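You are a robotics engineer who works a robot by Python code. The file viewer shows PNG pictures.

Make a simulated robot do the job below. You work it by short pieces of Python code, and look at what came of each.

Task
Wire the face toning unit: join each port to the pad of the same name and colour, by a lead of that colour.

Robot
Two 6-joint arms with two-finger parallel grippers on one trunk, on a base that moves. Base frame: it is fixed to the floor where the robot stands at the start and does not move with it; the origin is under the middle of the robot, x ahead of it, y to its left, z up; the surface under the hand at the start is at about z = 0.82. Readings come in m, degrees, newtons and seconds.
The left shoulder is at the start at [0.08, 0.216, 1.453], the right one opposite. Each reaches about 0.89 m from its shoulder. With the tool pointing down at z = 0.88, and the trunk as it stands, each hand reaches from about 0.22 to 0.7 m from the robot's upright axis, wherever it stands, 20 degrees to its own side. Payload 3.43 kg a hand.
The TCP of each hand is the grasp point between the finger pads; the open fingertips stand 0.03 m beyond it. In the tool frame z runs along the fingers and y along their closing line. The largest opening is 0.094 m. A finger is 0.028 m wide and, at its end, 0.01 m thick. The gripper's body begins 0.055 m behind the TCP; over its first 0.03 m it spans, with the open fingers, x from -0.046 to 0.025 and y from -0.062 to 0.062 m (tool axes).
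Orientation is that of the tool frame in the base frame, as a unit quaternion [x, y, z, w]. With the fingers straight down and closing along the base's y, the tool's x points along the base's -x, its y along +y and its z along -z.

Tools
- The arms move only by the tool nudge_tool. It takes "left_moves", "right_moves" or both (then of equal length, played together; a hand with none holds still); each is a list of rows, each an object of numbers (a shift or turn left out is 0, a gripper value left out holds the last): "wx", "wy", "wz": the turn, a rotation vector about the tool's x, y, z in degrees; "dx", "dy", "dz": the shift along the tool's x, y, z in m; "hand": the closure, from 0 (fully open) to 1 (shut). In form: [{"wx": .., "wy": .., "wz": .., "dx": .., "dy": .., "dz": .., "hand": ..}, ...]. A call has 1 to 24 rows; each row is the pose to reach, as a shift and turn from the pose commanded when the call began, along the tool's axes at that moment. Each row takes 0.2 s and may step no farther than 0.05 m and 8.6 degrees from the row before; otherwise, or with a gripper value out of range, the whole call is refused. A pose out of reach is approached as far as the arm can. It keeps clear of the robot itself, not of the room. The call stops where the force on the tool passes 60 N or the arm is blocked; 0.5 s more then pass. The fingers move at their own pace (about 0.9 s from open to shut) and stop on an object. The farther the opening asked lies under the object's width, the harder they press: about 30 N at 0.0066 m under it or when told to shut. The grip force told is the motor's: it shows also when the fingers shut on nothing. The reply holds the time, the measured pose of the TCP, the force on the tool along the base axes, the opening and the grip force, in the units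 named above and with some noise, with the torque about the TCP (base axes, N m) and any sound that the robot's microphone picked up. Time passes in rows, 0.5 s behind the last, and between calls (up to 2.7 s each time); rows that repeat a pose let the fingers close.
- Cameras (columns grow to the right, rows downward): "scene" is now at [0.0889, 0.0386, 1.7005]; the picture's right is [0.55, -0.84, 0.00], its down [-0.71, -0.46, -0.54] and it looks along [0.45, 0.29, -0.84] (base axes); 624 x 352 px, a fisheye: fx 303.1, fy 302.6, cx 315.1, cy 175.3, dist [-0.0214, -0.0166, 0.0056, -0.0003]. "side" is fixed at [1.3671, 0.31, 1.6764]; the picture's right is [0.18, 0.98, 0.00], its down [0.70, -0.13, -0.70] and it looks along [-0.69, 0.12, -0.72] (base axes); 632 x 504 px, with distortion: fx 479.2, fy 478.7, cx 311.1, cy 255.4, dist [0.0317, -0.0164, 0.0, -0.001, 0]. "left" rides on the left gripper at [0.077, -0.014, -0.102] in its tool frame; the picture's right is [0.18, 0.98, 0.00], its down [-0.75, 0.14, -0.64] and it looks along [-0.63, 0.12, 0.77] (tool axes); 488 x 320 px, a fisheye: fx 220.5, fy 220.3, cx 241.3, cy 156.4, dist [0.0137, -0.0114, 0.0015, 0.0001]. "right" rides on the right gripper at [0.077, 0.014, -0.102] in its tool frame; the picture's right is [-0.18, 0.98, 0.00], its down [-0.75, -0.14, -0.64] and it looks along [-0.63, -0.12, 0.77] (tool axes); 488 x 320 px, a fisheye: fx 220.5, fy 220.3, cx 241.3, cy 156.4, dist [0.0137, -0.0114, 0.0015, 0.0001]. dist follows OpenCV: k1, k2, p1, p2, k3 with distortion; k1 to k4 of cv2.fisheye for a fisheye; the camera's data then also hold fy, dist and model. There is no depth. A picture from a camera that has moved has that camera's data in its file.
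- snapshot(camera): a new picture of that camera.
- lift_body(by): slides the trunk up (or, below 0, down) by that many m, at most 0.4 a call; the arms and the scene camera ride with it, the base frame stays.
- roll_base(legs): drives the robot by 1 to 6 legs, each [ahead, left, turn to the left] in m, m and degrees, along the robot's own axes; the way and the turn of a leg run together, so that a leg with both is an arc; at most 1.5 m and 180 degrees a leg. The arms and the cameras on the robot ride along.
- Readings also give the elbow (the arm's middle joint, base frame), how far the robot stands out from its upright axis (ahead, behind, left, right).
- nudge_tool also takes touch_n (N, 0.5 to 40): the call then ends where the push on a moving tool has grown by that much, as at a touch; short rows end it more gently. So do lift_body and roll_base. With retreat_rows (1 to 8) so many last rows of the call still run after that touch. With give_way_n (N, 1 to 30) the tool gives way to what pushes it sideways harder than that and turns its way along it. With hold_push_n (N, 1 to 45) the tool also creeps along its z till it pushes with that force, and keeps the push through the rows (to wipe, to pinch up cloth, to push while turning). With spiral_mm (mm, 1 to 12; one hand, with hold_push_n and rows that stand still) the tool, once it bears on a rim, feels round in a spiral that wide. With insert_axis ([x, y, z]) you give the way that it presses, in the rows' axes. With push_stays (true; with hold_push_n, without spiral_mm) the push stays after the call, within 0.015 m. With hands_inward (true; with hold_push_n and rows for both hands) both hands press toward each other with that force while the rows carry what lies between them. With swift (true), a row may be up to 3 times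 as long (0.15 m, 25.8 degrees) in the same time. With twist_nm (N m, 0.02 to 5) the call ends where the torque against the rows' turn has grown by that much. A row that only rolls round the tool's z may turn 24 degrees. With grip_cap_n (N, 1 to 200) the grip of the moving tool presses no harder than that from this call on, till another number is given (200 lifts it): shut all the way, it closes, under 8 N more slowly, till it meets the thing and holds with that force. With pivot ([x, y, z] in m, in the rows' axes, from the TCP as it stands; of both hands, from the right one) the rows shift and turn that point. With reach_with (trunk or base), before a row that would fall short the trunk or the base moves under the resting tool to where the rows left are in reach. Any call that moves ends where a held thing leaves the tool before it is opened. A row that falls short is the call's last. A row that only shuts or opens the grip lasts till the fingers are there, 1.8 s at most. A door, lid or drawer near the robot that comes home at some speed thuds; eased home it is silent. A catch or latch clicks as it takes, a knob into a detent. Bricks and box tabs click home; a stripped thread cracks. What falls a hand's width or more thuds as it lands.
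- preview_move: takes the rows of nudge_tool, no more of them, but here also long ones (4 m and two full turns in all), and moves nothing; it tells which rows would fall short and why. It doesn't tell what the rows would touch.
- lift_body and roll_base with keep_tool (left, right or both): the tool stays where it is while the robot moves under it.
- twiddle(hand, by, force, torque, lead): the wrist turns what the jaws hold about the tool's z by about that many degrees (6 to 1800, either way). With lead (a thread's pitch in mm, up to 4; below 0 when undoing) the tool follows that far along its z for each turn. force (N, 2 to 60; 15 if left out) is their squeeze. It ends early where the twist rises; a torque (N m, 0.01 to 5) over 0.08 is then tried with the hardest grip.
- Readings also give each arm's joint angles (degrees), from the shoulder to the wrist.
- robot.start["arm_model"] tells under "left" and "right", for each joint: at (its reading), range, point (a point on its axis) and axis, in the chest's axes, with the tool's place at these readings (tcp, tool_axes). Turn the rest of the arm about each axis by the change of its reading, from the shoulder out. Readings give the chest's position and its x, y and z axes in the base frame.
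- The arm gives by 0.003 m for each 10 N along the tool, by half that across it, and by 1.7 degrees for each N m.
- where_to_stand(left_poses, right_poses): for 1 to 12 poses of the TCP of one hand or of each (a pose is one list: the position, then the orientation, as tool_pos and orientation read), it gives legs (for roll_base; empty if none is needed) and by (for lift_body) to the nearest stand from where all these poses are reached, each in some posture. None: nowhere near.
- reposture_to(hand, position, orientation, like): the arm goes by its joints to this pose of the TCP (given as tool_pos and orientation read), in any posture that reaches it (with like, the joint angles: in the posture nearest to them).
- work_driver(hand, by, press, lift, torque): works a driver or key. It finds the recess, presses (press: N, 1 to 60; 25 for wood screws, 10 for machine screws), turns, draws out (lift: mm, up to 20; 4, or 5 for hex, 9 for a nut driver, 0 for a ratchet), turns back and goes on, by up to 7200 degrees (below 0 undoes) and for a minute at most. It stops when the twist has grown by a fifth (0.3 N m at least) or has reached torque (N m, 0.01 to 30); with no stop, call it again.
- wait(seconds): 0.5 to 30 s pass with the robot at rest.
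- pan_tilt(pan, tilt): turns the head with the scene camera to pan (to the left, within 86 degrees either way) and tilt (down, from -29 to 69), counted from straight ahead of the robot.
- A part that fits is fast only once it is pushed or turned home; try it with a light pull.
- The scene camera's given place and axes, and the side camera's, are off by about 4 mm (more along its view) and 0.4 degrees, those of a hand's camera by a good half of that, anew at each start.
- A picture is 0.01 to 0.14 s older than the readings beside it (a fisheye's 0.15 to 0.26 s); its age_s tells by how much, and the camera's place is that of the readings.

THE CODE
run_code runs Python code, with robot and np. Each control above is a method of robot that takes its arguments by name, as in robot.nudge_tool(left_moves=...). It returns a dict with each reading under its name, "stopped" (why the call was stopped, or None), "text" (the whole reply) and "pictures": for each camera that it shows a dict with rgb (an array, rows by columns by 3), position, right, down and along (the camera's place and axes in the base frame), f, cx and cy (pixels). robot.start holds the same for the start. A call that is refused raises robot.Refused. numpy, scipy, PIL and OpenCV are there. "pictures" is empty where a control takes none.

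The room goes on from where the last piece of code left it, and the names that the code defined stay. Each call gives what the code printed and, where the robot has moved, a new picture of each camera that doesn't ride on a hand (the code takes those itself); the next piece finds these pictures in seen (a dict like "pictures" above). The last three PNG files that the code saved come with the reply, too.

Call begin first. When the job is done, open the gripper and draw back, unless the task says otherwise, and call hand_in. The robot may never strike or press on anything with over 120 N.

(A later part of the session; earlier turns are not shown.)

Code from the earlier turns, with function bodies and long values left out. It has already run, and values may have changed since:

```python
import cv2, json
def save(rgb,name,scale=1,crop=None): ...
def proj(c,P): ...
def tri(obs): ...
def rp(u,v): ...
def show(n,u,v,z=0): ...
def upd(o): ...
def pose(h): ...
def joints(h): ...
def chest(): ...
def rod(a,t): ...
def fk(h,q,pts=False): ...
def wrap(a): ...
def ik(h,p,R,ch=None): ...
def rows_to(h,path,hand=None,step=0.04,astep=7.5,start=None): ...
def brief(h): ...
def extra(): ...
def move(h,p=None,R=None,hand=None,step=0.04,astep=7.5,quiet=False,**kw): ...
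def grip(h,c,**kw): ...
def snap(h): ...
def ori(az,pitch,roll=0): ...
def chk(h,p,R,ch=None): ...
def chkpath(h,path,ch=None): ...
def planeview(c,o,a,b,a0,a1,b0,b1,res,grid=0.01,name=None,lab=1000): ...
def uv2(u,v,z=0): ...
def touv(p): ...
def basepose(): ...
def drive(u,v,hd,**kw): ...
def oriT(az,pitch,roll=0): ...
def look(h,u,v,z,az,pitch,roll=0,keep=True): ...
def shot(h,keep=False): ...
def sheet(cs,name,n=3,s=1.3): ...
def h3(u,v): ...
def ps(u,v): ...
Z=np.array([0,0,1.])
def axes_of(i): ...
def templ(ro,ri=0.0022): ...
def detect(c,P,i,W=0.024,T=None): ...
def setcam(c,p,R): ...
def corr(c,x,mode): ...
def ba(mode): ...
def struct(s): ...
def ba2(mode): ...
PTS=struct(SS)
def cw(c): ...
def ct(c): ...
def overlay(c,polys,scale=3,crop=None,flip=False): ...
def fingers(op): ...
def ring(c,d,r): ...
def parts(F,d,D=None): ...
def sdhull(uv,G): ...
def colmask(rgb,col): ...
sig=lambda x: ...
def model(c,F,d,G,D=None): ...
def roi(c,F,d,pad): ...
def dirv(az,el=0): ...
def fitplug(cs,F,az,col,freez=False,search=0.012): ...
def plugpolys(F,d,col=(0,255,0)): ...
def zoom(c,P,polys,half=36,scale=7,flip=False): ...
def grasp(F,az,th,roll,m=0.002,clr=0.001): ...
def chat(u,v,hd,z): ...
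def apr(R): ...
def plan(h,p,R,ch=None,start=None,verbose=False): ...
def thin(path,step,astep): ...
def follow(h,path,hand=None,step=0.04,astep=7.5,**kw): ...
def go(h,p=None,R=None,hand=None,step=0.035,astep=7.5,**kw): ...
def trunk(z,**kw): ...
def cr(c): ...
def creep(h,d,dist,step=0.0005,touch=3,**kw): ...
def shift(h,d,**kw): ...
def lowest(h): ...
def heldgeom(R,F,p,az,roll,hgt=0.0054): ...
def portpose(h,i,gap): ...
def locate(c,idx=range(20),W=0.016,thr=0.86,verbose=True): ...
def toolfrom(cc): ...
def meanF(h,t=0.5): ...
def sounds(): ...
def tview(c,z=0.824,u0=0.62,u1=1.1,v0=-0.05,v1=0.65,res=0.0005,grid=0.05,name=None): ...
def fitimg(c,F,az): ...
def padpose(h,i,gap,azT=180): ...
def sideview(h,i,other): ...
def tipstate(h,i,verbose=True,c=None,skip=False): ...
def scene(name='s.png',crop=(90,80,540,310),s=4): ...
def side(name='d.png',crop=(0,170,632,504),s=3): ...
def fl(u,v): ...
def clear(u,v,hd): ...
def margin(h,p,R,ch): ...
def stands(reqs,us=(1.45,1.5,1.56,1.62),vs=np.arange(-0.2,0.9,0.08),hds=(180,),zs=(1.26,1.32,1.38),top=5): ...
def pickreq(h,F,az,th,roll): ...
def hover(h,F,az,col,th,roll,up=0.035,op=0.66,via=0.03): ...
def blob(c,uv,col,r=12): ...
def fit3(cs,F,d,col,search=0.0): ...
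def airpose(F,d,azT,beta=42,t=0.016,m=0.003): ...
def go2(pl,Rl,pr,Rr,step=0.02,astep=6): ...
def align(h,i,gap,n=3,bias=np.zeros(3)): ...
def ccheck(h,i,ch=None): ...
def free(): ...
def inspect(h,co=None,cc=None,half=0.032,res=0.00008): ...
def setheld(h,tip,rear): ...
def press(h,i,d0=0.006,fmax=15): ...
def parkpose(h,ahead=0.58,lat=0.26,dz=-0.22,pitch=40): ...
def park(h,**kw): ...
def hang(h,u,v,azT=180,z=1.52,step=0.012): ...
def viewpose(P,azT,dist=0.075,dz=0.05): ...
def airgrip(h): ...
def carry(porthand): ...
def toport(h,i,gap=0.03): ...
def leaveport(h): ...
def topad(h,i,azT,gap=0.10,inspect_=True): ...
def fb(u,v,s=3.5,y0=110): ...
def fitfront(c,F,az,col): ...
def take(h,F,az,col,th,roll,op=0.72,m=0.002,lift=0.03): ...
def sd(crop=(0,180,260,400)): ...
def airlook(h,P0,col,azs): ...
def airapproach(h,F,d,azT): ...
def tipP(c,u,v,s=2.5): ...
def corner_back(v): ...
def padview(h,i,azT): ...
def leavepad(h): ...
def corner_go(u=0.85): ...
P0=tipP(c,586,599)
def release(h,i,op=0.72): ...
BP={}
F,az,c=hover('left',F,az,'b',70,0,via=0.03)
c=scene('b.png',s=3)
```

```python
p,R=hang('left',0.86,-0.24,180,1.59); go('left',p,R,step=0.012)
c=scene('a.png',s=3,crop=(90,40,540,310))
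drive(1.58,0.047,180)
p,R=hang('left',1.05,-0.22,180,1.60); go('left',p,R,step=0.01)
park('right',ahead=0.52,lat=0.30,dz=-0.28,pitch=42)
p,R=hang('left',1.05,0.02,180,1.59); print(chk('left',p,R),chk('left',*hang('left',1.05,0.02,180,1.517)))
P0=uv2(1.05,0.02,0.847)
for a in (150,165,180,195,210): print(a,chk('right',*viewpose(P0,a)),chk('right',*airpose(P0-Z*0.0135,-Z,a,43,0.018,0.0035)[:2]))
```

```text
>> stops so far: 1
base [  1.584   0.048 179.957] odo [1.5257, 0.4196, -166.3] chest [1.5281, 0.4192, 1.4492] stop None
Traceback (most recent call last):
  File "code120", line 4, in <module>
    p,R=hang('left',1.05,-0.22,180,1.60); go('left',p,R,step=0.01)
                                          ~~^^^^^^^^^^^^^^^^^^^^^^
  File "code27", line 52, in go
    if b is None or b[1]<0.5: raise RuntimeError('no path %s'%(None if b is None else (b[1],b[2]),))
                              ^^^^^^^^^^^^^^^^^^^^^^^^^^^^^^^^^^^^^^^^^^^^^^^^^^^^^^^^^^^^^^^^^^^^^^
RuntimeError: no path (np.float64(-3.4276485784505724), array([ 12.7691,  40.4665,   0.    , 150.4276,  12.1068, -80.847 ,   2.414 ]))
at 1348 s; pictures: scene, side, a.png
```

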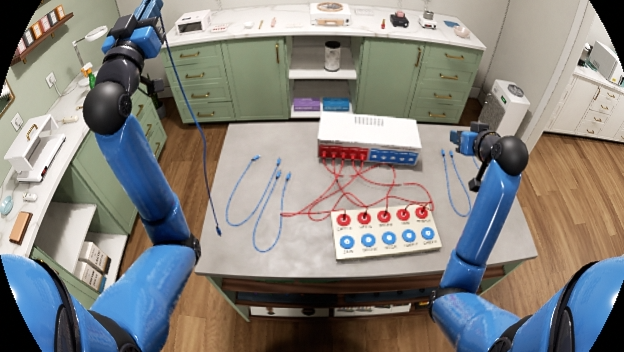

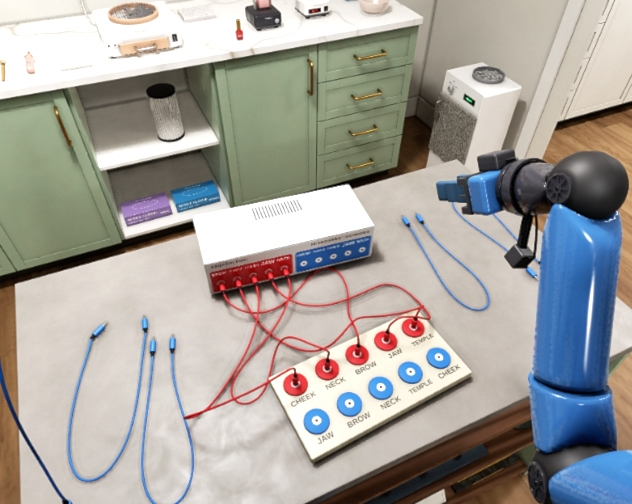

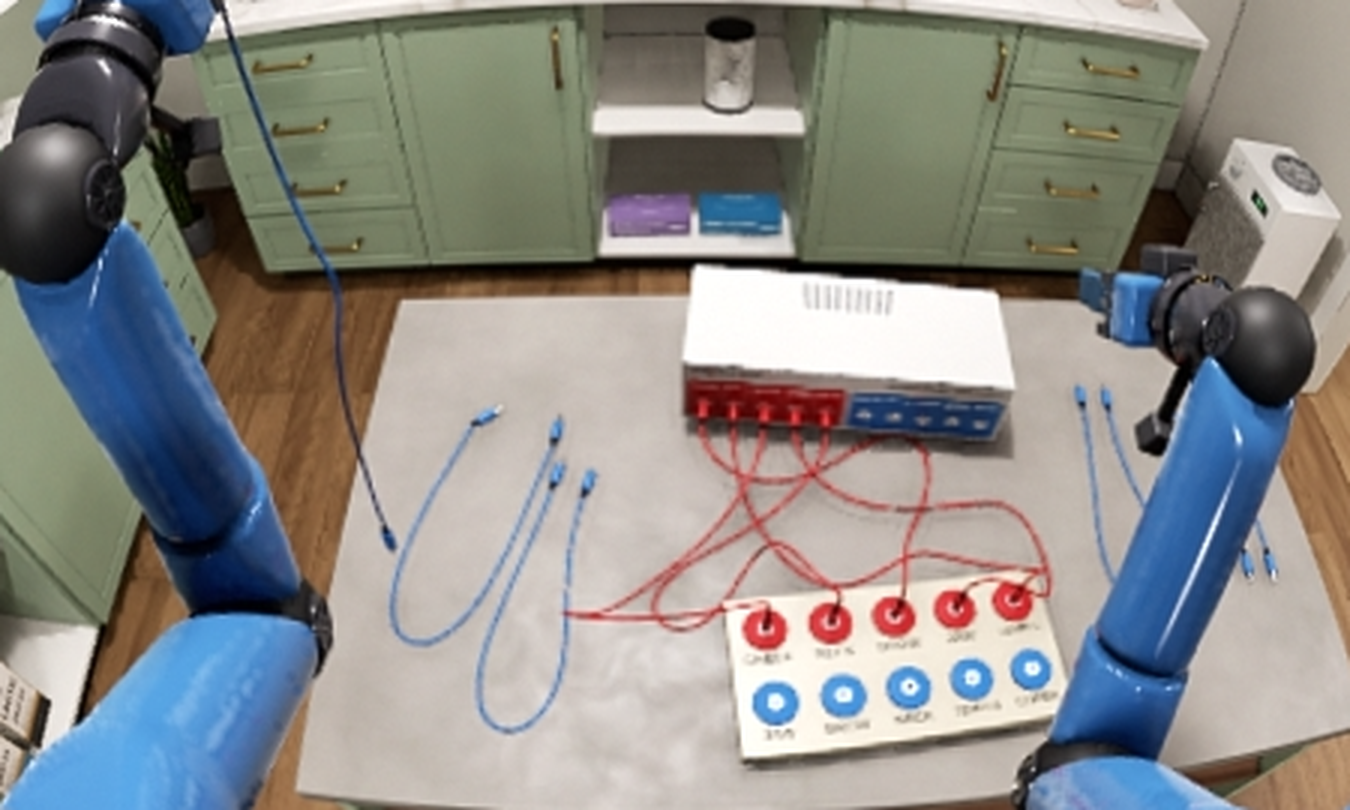

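```python
drive(1.62,0.0,180)
for uvz in [(1.03,-0.25,1.60),(1.04,-0.12,1.60),(1.04,0.02,1.59),(1.04,0.02,1.517)]:
    print(uvz,chk('left',*hang('left',uvz[0],uvz[1],180,uvz[2])))
P0=uv2(1.04,0.02,0.847)
for a in (150,165,180,195,210): print(a,chk('right',*viewpose(P0,a)),chk('right',*airpose(P0-Z*0.0135,-Z,a,43,0.018,0.0035)[:2]))
print(touv(pose('left')[0]))
```

```text
>> stops so far: 1
base [  1.62   -0.005 179.968] odo [1.572, 0.3788, -166.6] chest [1.5757, 0.3763, 1.4494] stop None
(1.03, -0.25, 1.6) (np.float64(5.9), array([  6.,  41.,   0., 141.,   6., -72.,   0.]))
(1.04, -0.12, 1.6) (np.float64(7.0), array([-20.,  41.,   0., 140., -20., -71.,  -0.]))
(1.04, 0.02, 1.59) (np.float64(20.3), array([-41.,  42.,   0., 127., -44., -61.,   8.]))
(1.04, 0.02, 1.517) (np.float64(19.4), array([-41.,  30.,   0., 128., -49., -54.,  18.]))
150 (np.float64(38.8), array([-43.,  13.,   0.,  73., -41., -76.,  80.])) (np.float64(49.2), array([-37.,  18.,   0.,  60., -43., -66.,  81.]))
165 (np.float64(48.4), array([-40.,   5.,   0.,  84., -36., -67.,  63.])) (np.float64(58.6), array([-34.,  12.,   0.,  70., -38., -56.,  63.]))
180 (np.float64(55.8), array([-34.,  -1.,   0.,  91., -26., -56.,  42.])) (np.float64(68.0), array([-29.,   7.,   0.,  76., -27., -47.,  42.]))
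195 (np.float64(52.4), array([-25.,  -5.,   0.,  95.,  -9., -49.,  13.])) (np.float64(68.7), array([-24.,   5.,   0.,  78.,  -9., -41.,  13.]))
210 (np.float64(52.8), array([-15.,  -4.,   0.,  94.,  13., -50., -19.])) (np.float64(69.0), array([-17.,   5.,   0.,  78.,  13., -42., -19.]))
[ 1.0379 -0.2931  1.5784]
at 1352 s; pictures: scene, side
```

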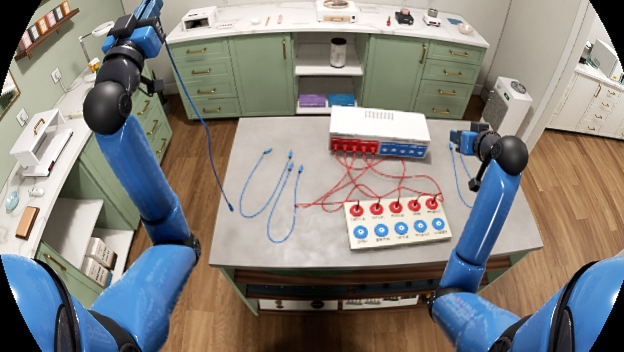

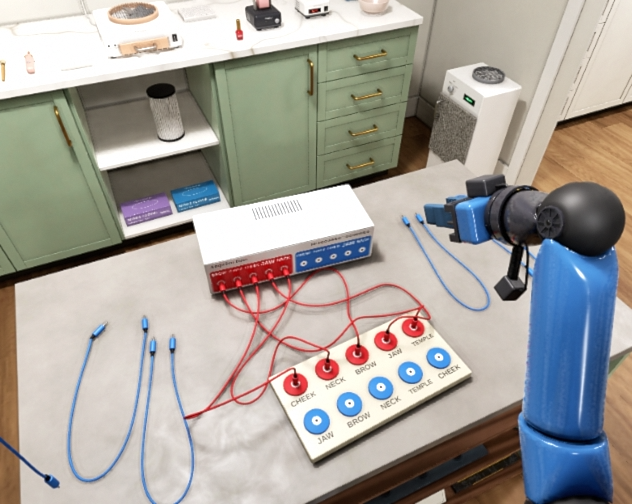

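```python
go('left',*hang('left',1.03,-0.14,180,1.60),step=0.01)
go('left',*hang('left',1.04,0.02,180,1.59),step=0.01)
upd(robot.wait(seconds=2))
go('left',*hang('left',1.04,0.02,180,1.517),step=0.006)
go('right',*viewpose(P0+Z*0.06,190,0.12),hand=0.0)
go('right',*viewpose(P0,190,0.09),step=0.02)
c=shot('right'); save(c['rgb'][::-1,::-1],'a.png',2.5)
```

```text
at 1375 s; pictures: scene, side, a.png
```

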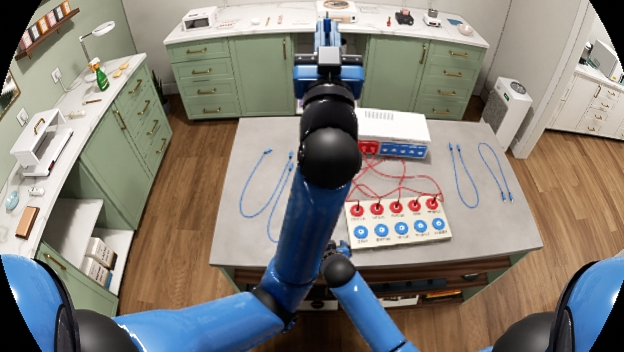

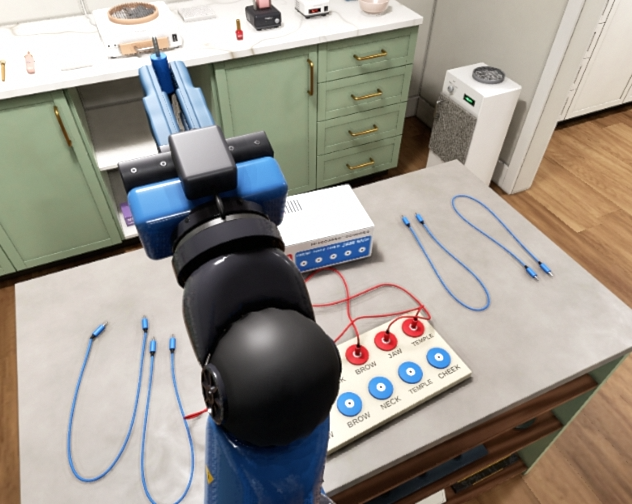

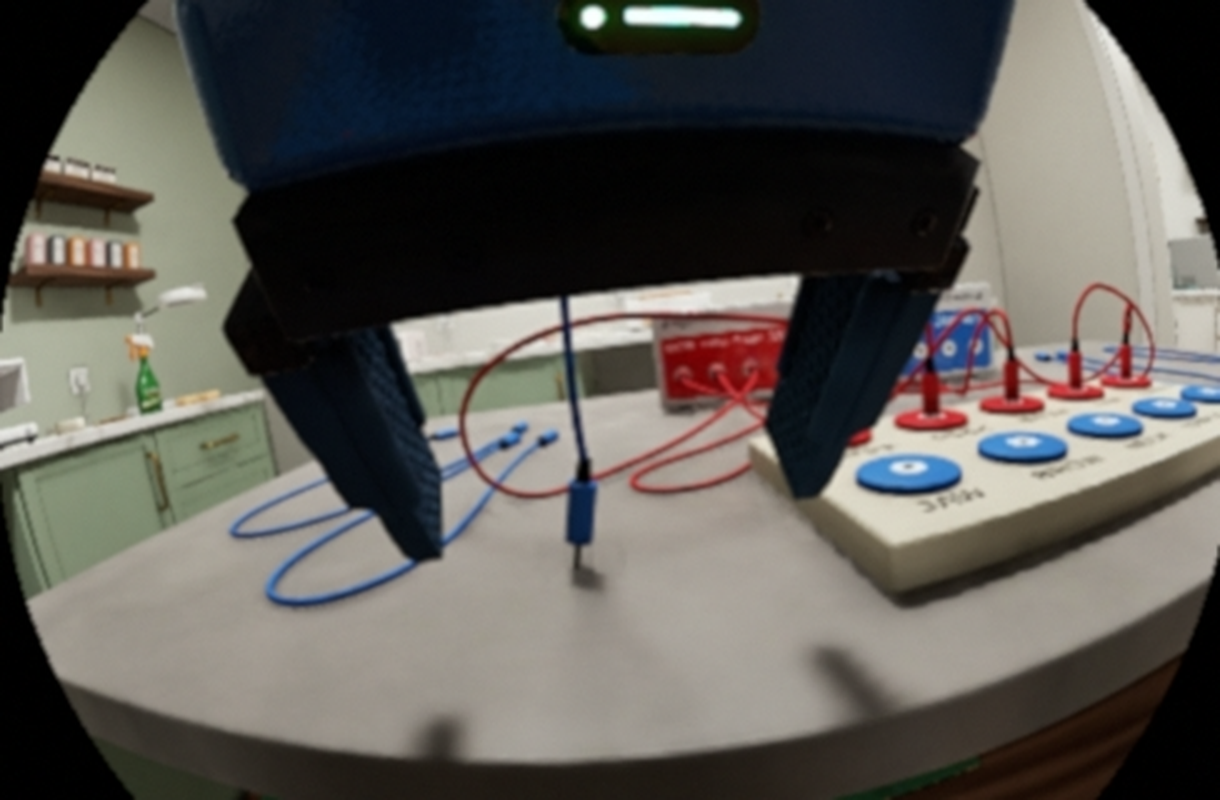

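```python
P0=tipP(c,577,568); print(touv(P0))
F,d,im=airlook('right',P0,'b',(205,160))
save(im,'a.png')
```

```text
[1.0407 0.0046 0.847 ]
[1.0338 0.0126 0.847 ] [array([0. , 0.8]), array([-0.2, -0.7])]
F [1.0357 0.0091 0.8371] d [-0.2279 -0.2015 -0.9526] err 0.29
at 1379 s; pictures: scene, side, a.png
```

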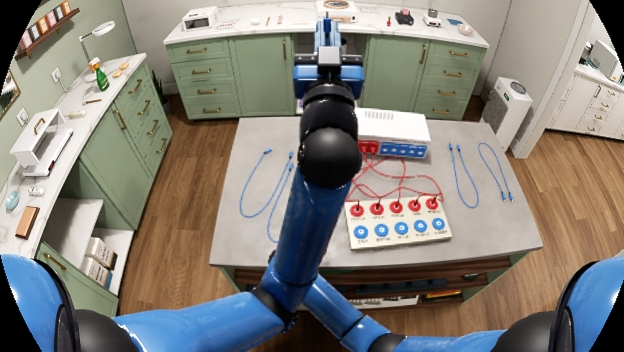

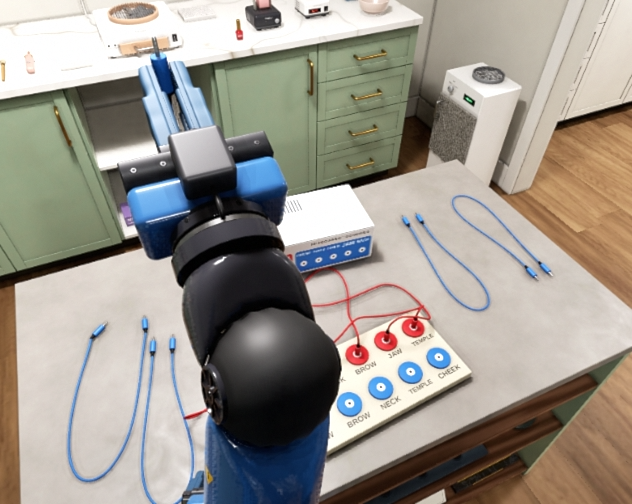

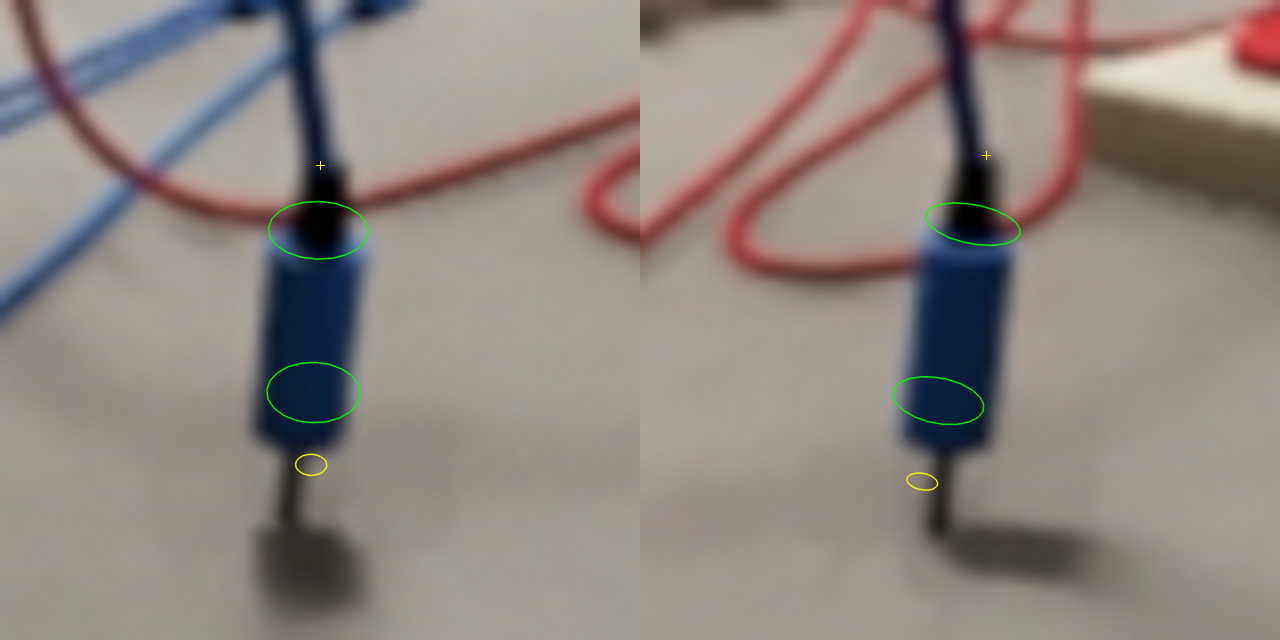

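```python
_cm=colmask
def colmask(rgb,col):
    if col!='B': return _cm(rgb,col)
    f=rgb.astype(np.float32); m=(f[...,2]-f[...,0])/(f[...,2]+25)
    return np.clip((m+0.04)/0.55,0,1)*np.clip((f[...,2]-14)/22,0,1)
def airlook(h,P0,col,azs):
    global LASTCS
    cs=[]
    for a in azs:
        go(h,*viewpose(P0+Z*0.01,a),hand=0.0,step=0.02); c=cw(shot(h)); c['position']=(c['position']+cr(c)['position'])/2; cs.append(c)
    LASTCS=cs
    P,e=tri([(c,blob(c,proj(c,P0),col,9)) for c in cs]); P[2]=P0[2]; print(touv(P),e)
    F,d,e=fit3(cs,P-Z*0.0135,-Z,col); print('F',touv(F),'d',touv(d),'err %.2f'%e)
    ms=[dict(c,rgb=(colmask(c['rgb'],col)*255).astype(np.uint8)[...,None].repeat(3,2)) for c in cs]
    return F,d,np.hstack([zoom(c,F-d*0.012,plugpolys(F,d),40,6,True) for c in cs+ms])
F,d,im=airlook('right',P0,'B',(160,205))
save(im,'a.png')
```

```text
[1.0412 0.0116 0.847 ] [array([-0.8, -2.5]), array([0. , 2.7])]
F [1.0399 0.0078 0.8352] d [ 0.0615 -0.2417 -0.9684] err 0.15
at 1382 s; pictures: scene, side, a.png
```

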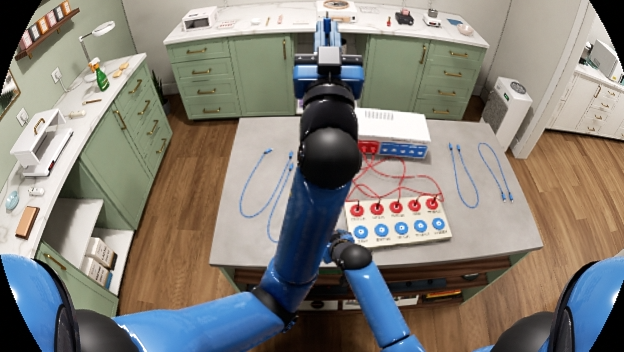

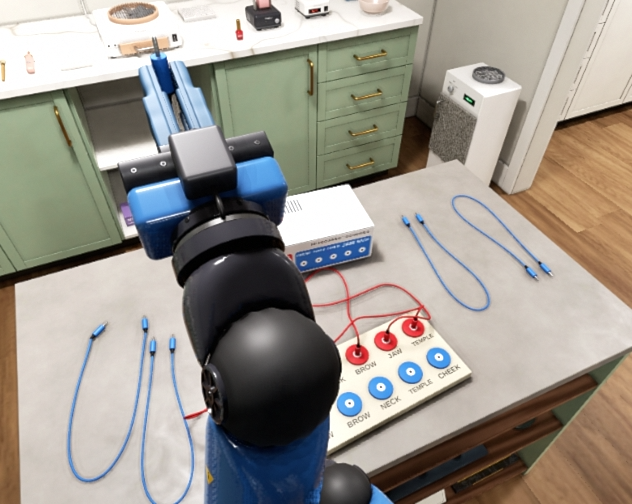

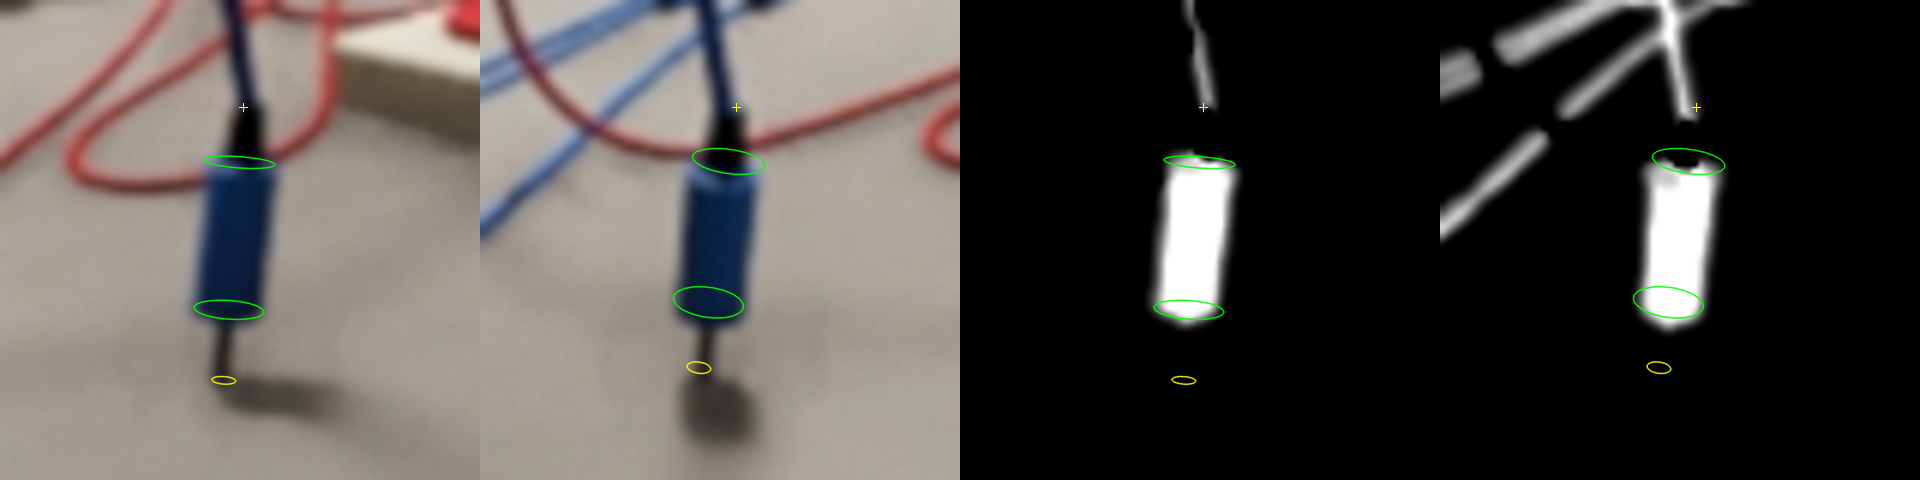

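```python
def unzoom(c,P,xy,half=40,scale=6,flip=True):
    uv=np.round(proj(c,P)).astype(int).ravel(); x,y=(np.array(xy,float)+0.5)/scale
    if flip: x,y=2*half-x,2*half-y
    return np.array([uv[0]-half+x-0.5,uv[1]-half+y-0.5])
C0=F-d*0.012
T,e1=tri([(c,unzoom(c,C0,xy)) for c,xy in zip(LASTCS,[(221,380),(224,378)])])
Bt,e2=tri([(c,unzoom(c,C0,xy)) for c,xy in zip(LASTCS,[(248,104),(249,113)])])
print(touv(T),e1,touv(Bt),e2,np.linalg.norm(T-Bt),touv((T-Bt)/np.linalg.norm(T-Bt)))
```

```text
[1.0393 0.0052 0.8213] [array([-0.3, -0.9]), array([-0. ,  0.9])] [1.0405 0.0158 0.8687] [array([-0.2, -0.6]), array([0. , 0.6])] 0.0485573413293119 [-0.0254 -0.2174 -0.9758]
at 1382 s; pictures: none, as the robot has not moved
```

```python
d2=(T-Bt)/np.linalg.norm(T-Bt); d=(0.35*d+0.65*d2); d/=np.linalg.norm(d); F=(F+T-d2*0.013)/2
print(touv(F),touv(d),chk('right',*airpose(F,d,185,43,0.018,0.0035)[:2]))
save(airapproach('right',F,d,185),'a.png'); print(lowest('right'))
```

```text
[1.0398 0.0079 0.8346] [ 0.005  -0.2261 -0.9741] (np.float64(68.7), array([-24.,   4.,   0.,  78.,  -7., -37.,  28.]))
0.8381401856563858
at 1385 s; pictures: scene, side, a.png
```

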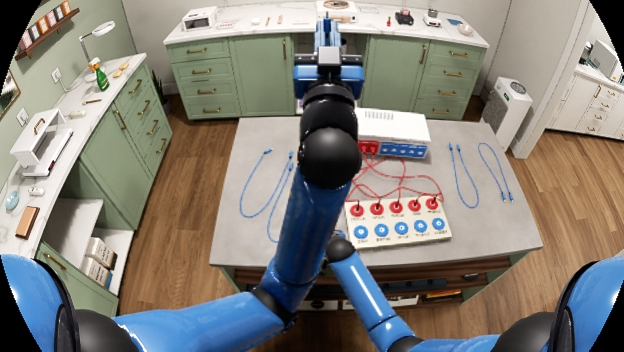

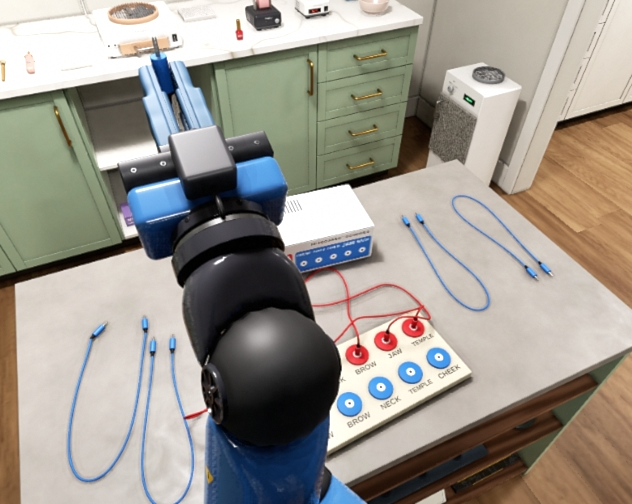

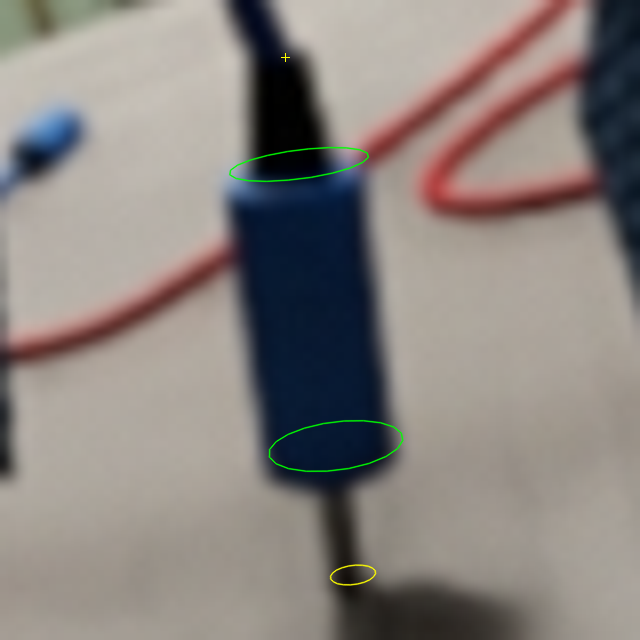

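```python
shift('right',d*0.001)
save(airgrip('right'),'a.png')
carry('left')
print(np.round(touv(PTS[7]),3)); ccheck('left',7,chat(1.44,0.45,180,1.24))
drive(1.58,0.45,180); drive(1.44,0.45,180)
c=scene('b.png',s=3,crop=(90,40,540,310))
```

```text
>> left_mean force: [0.0, 0.28, -0.32] | right_mean force: [0.24, -0.35, -0.05] | right joints allow a turn about the tool's z of: [140.0, -200.0] | stops so far: 1
right t 1387.5 pos [1.0247, 0.2646, 0.8682] F [0.2, -0.1, -0.2] open 0.0106 grip 30.1 q [-24.3, 4.4, 0.0, 78.2, -7.3, -37.8, 28.7] stop: None
[0.691 0.353 0.859]
at depth (np.float64(24.9), array([-11.,  44.,   0.,  66.,  -2., -90.,   5.])) hover (np.float64(15.2), array([ -11.,   33.,    0.,   87.,   -2., -100.,    5.]))
  >> stops so far: 1
base [   1.581    0.45  -179.926] odo [1.4293, 0.8103, -166.4] chest [1.4305, 0.8092, 1.4484] stop None
  >> stops so far: 1
base [   1.44     0.451 -179.95 ] odo [1.2954, 0.7796, -166.3] chest [1.2938, 0.7772, 1.4481] stop None
at 1401 s; pictures: scene, side, a.png, b.png
```

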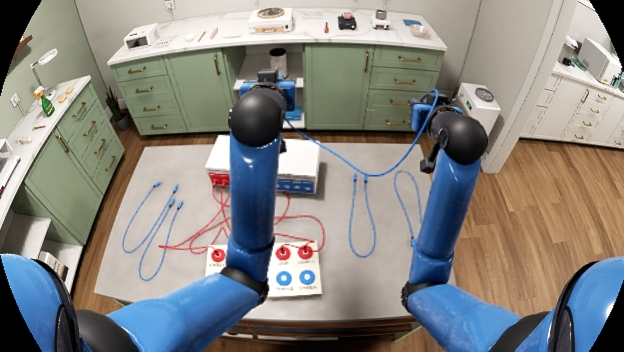

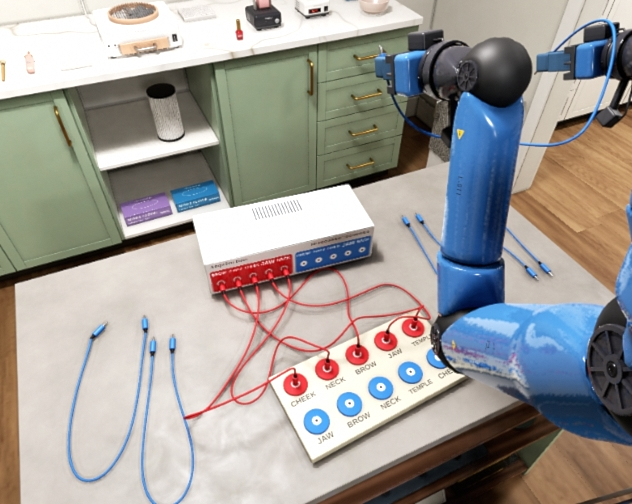

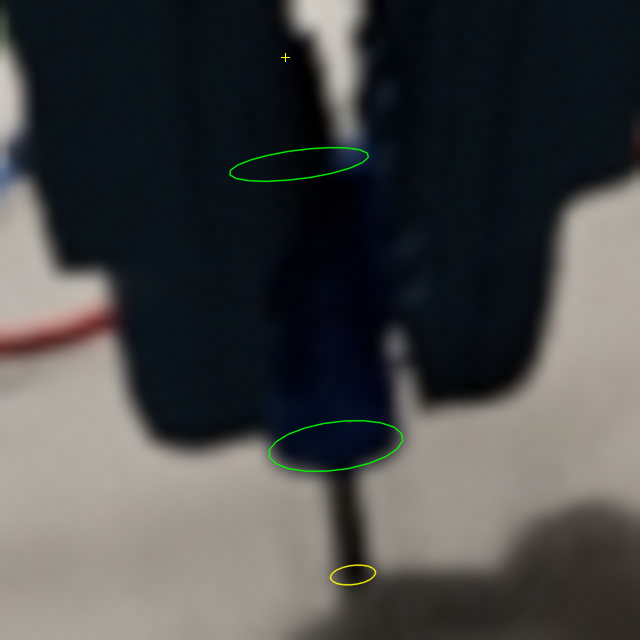

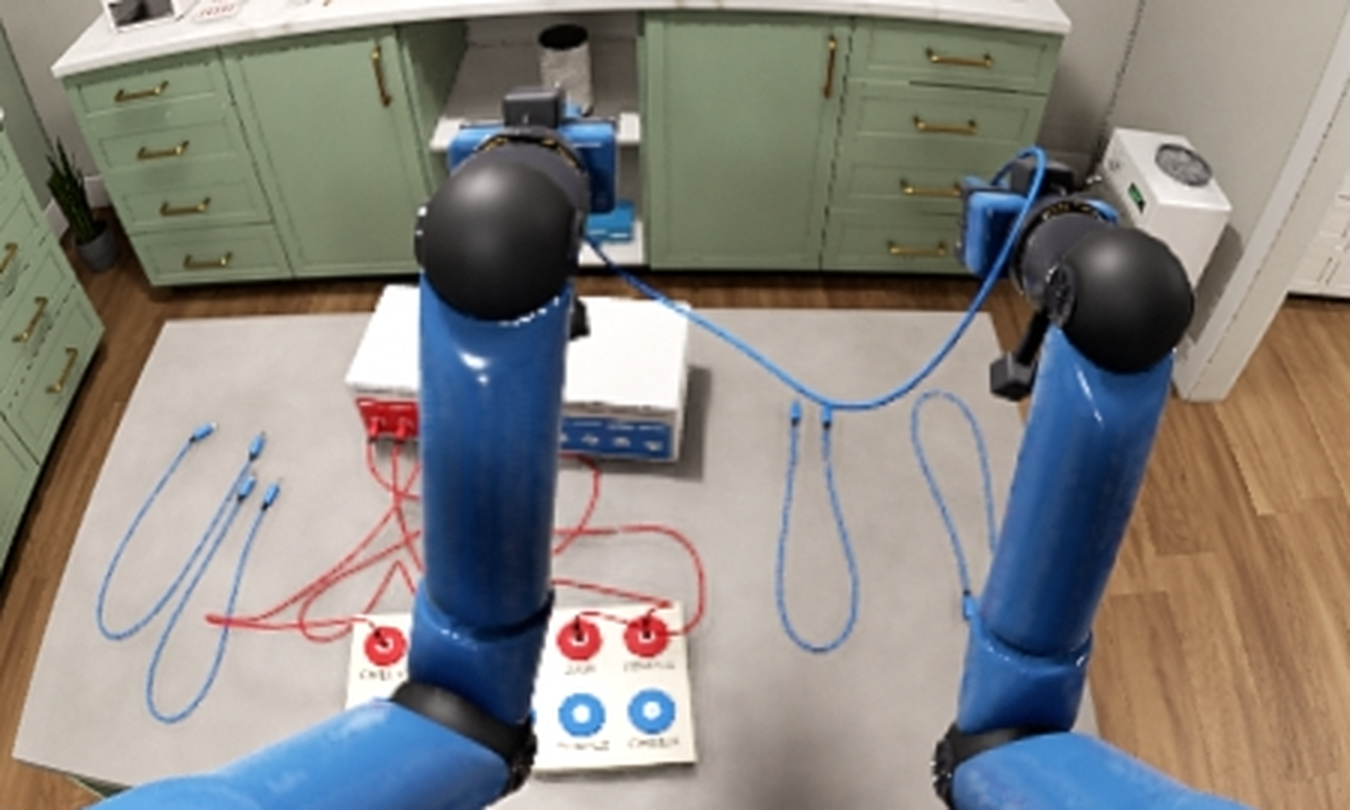

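```python
trunk(1.25)
save(toport('left',7),'a.png',0.9); brief('left')
```

```text
at depth (np.float64(26.4), array([-11.,  44.,   0.,  65.,  -2., -89.,   5.])) hover (np.float64(16.7), array([-11.,  32.,   0.,  86.,  -2., -98.,   5.]))
sockets [5, 8, 9] shift mm [-0.2  0.5  0.3] rms px 0.09
gap 30.7 lateral [-0.   0.1 -0. ] tilt 0.3
left t 1412.1 pos [0.6585, 0.5155, 0.8861] F [0.5, 0.8, 1.2] open 0.0102 grip 29.9 q [-11.1, 34.9, 0.0, 80.8, -1.9, -96.0, 5.1] stop: None
at 1412 s; pictures: scene, side, a.png
```

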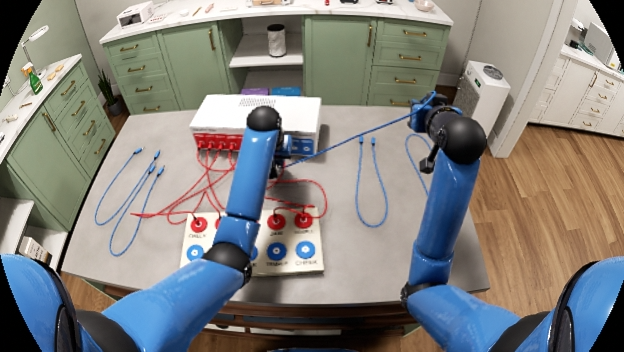

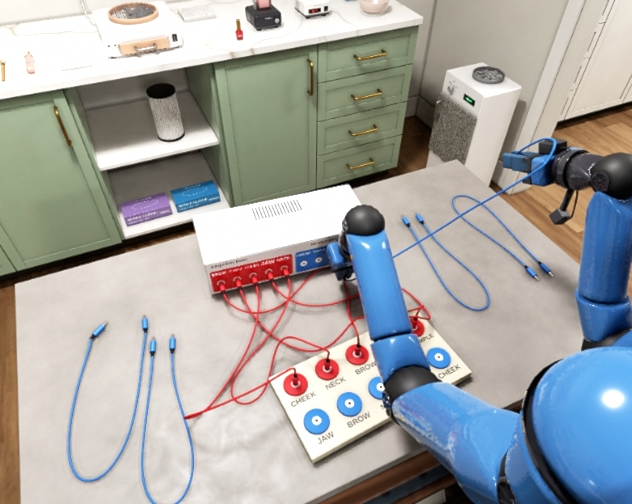

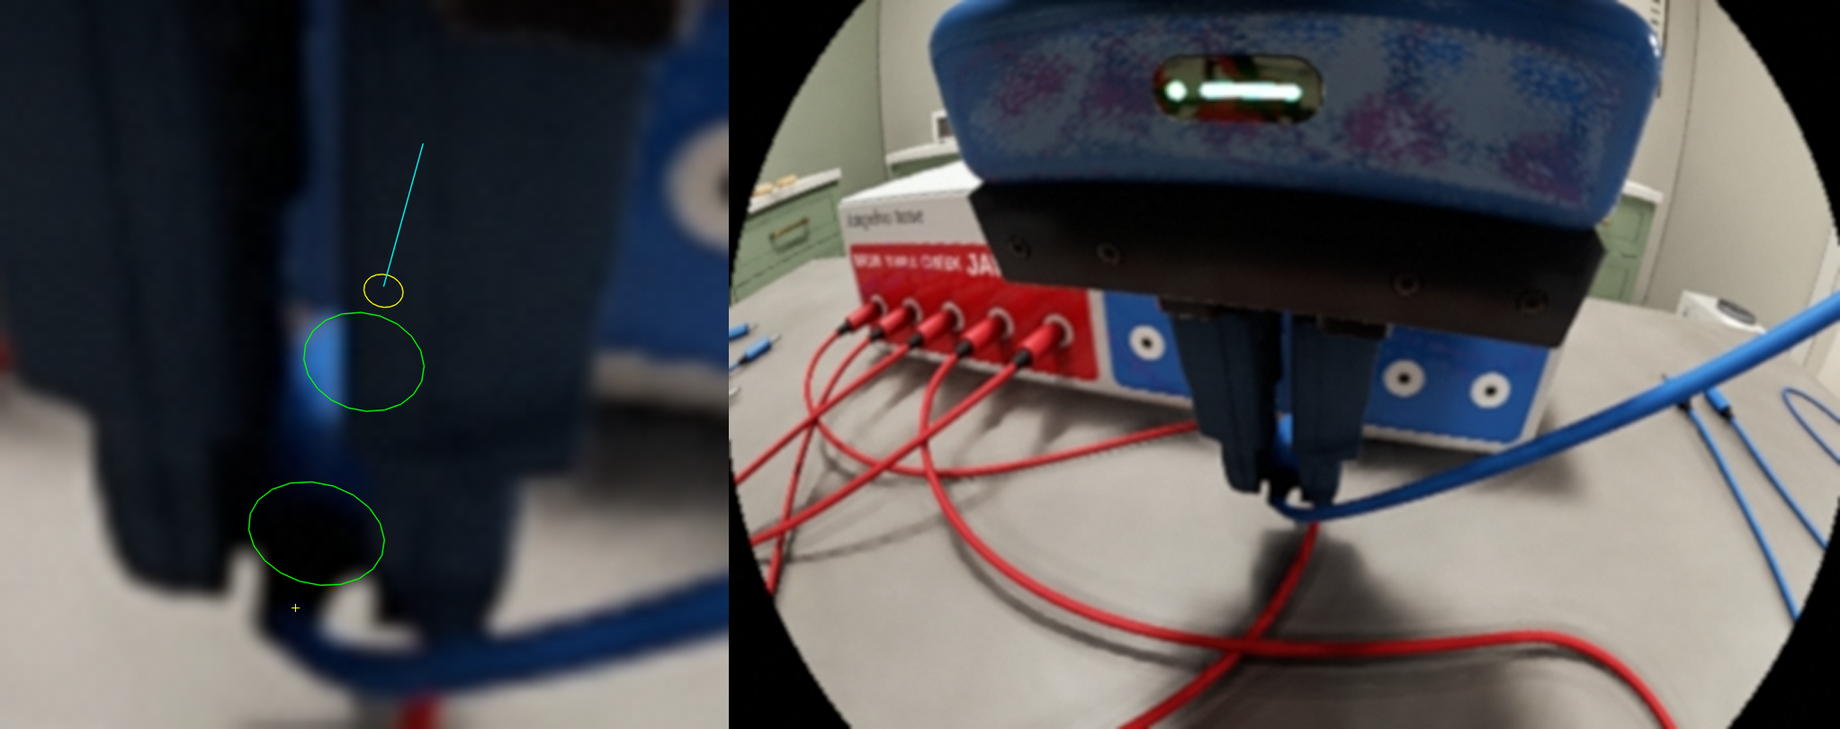

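```python
print(touv(pose('right')[0]),apr(pose('right')[1]))
go('right',uv2(0.80,0.58,1.08),oriT(180,35),step=0.012)
c=scene('a.png',s=5,crop=(230,60,520,240)); c=side('b.png',crop=(330,110,632,330),s=5)
print(meanF('left'),meanF('right'))
```

```text
[0.8372 0.6799 1.1312] [-166.2177   24.9373   -0.1137]
[-0.14 -0.24 -0.27] [0.13 0.11 0.16]
at 1416 s; pictures: scene, side, a.png, b.png
```

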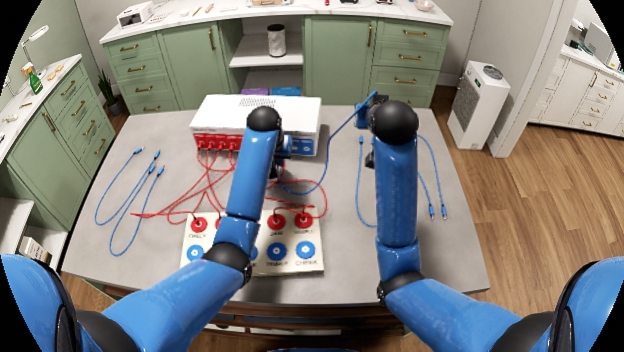

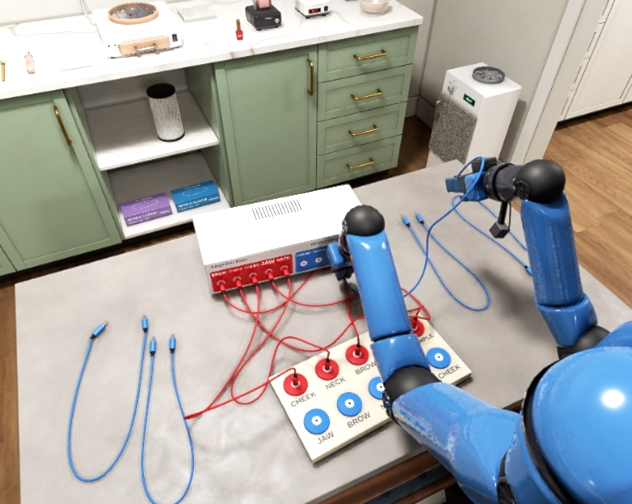

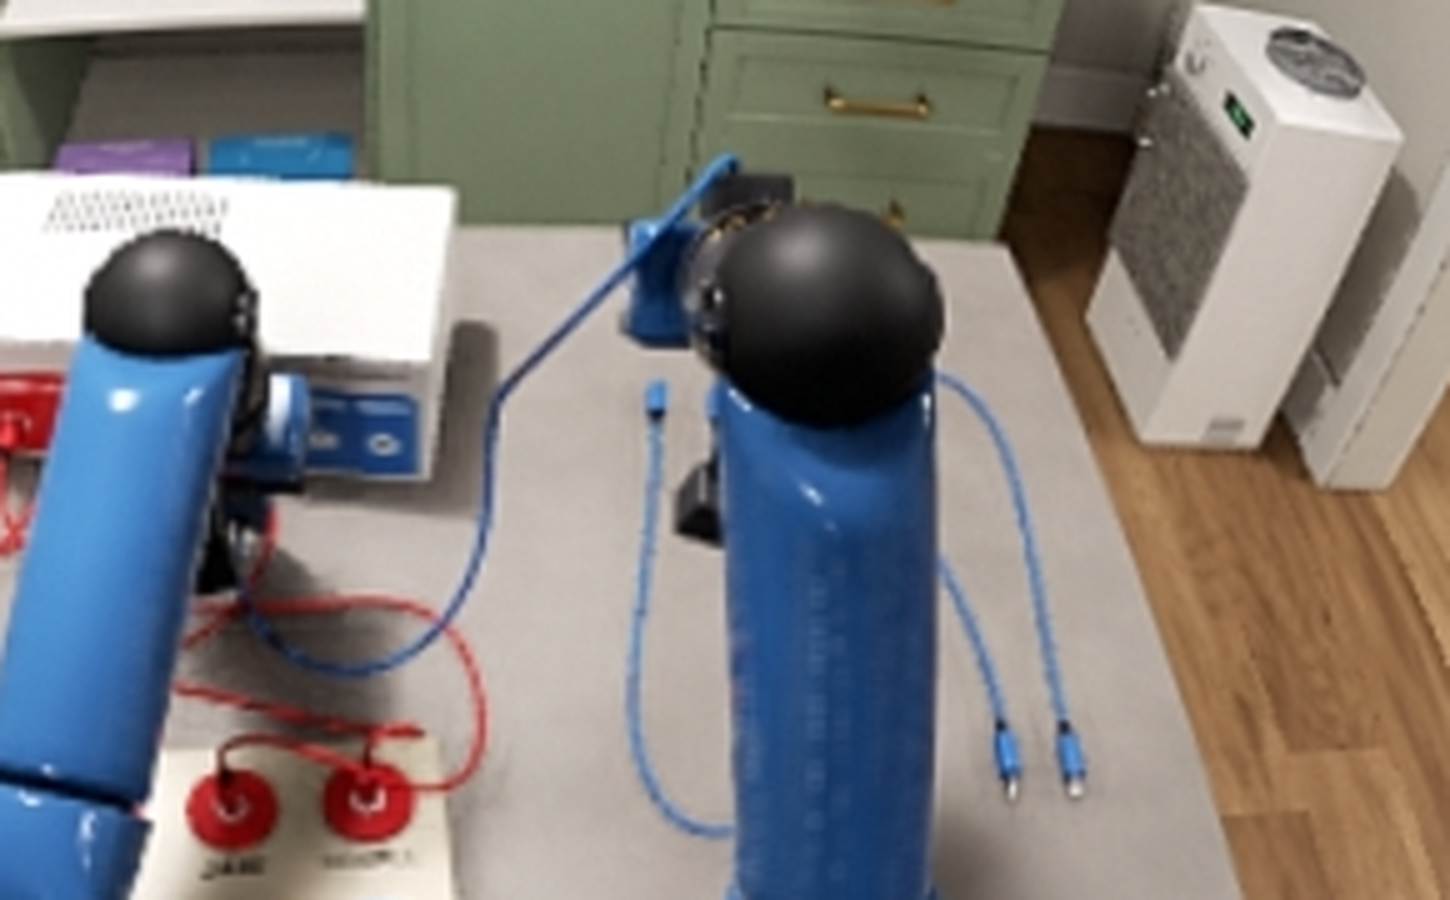

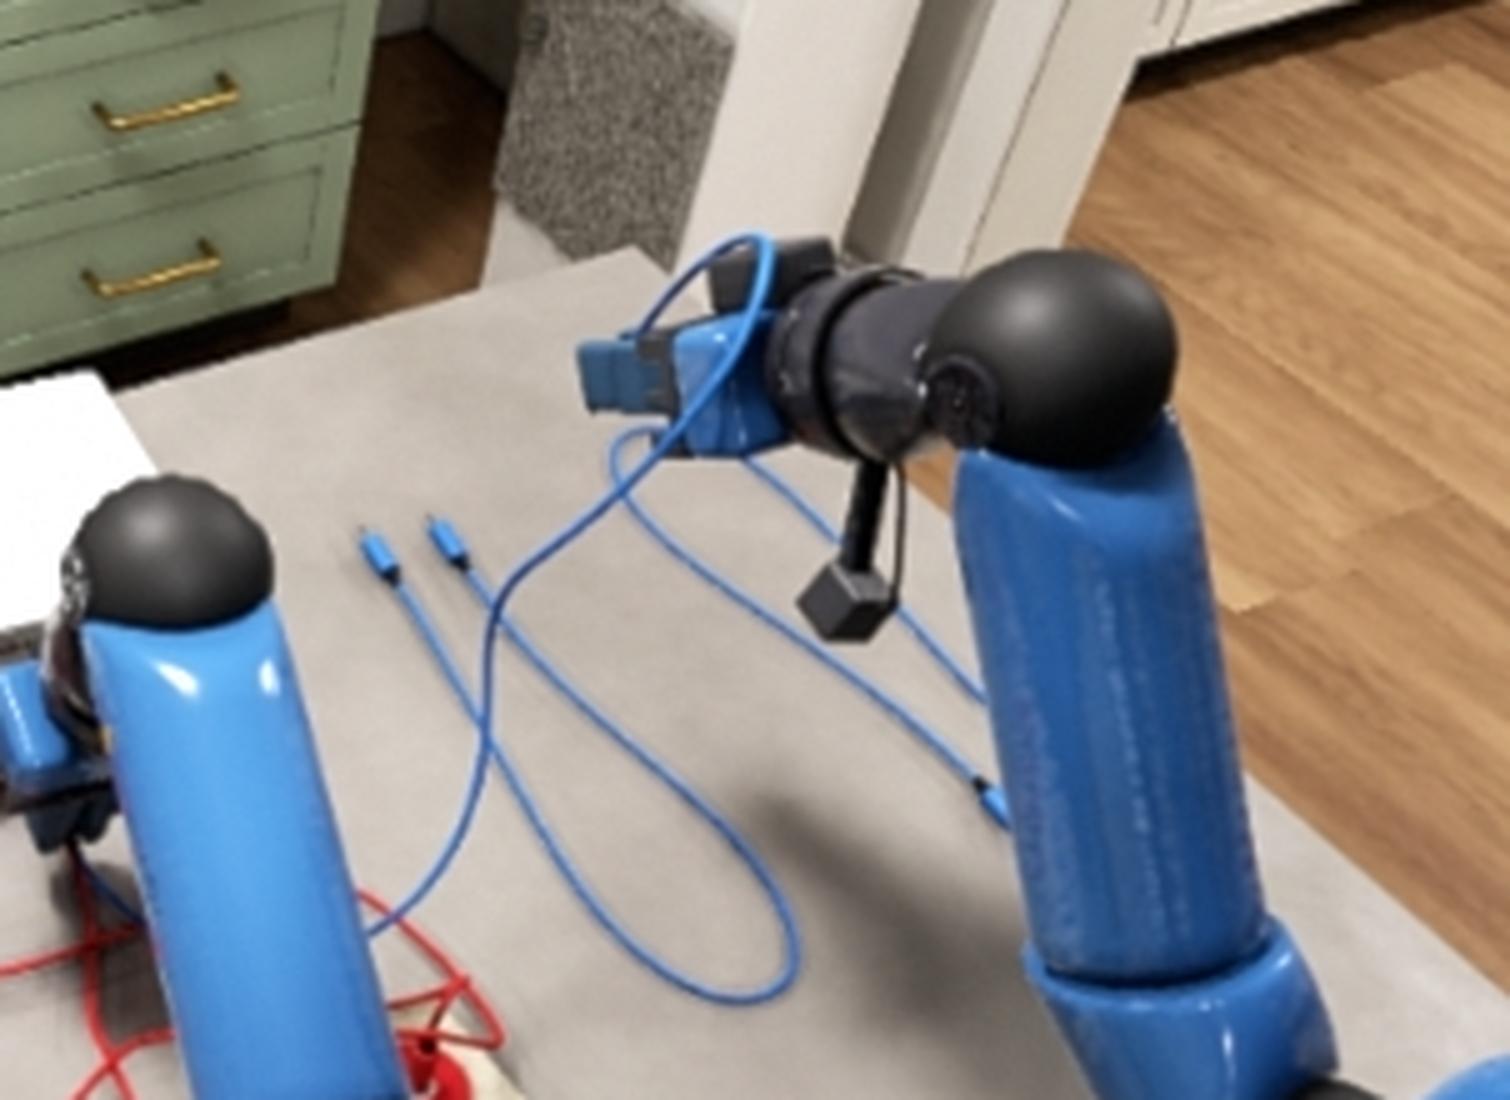

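```python
go('right',uv2(0.82,0.58,1.06),oriT(180,58),step=0.012)
align('left',7,0.006,3)
ok=press('left',7)
c=shot('left'); save(c['rgb'][::-1,::-1],'a.png',2)
```

```text
Traceback (most recent call last):
  File "code130", line 1, in <module>
    go('right',uv2(0.82,0.58,1.06),oriT(180,58),step=0.012)
    ~~^^^^^^^^^^^^^^^^^^^^^^^^^^^^^^^^^^^^^^^^^^^^^^^^^^^^^
  File "code27", line 52, in go
    if b is None or b[1]<0.5: raise RuntimeError('no path %s'%(None if b is None else (b[1],b[2]),))
                              ^^^^^^^^^^^^^^^^^^^^^^^^^^^^^^^^^^^^^^^^^^^^^^^^^^^^^^^^^^^^^^^^^^^^^^
RuntimeError: no path (np.float64(-2.3782943452184497), array([ -11.4644,   36.2514,    0.    ,  112.7742,   -6.8398, -117.3783,    6.637 ]))
at 1416 s; pictures: none, as the robot has not moved
```

```python
go('right',uv2(0.82,0.58,1.05),oriT(180,50),step=0.012)
align('left',7,0.006,3)
ok=press('left',7)
c=shot('left'); save(c['rgb'][::-1,::-1],'a.png',2)
```

```text
sockets [5, 8, 9] shift mm [0.4 0.2 0.4] rms px 0.08
gap 30.5 lateral [ 0.  -0.2 -0.3] tilt 0.3
sockets [5, 8, 9] shift mm [ 0.4 -0.2  0.1] rms px 0.08
gap 6.1 lateral [ 0.  -0.1 -0.4] tilt 0.2
  enter gap -2.6 Fn 2.3 side [-0.1  0.4 -0.3]  []
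  push gap -8.0 Fn 8.5 side [-0.1  0.9 -0.1]  []
  push gap -12.7 Fn 5.8 side [-0.1  0.6  1.6] touch ['heard: snap']
  ease gap -12.7 Fn -2.3 side [ 0.  -0.2  1. ]  []
HOLDS
at 1438 s; pictures: scene, side, a.png
```

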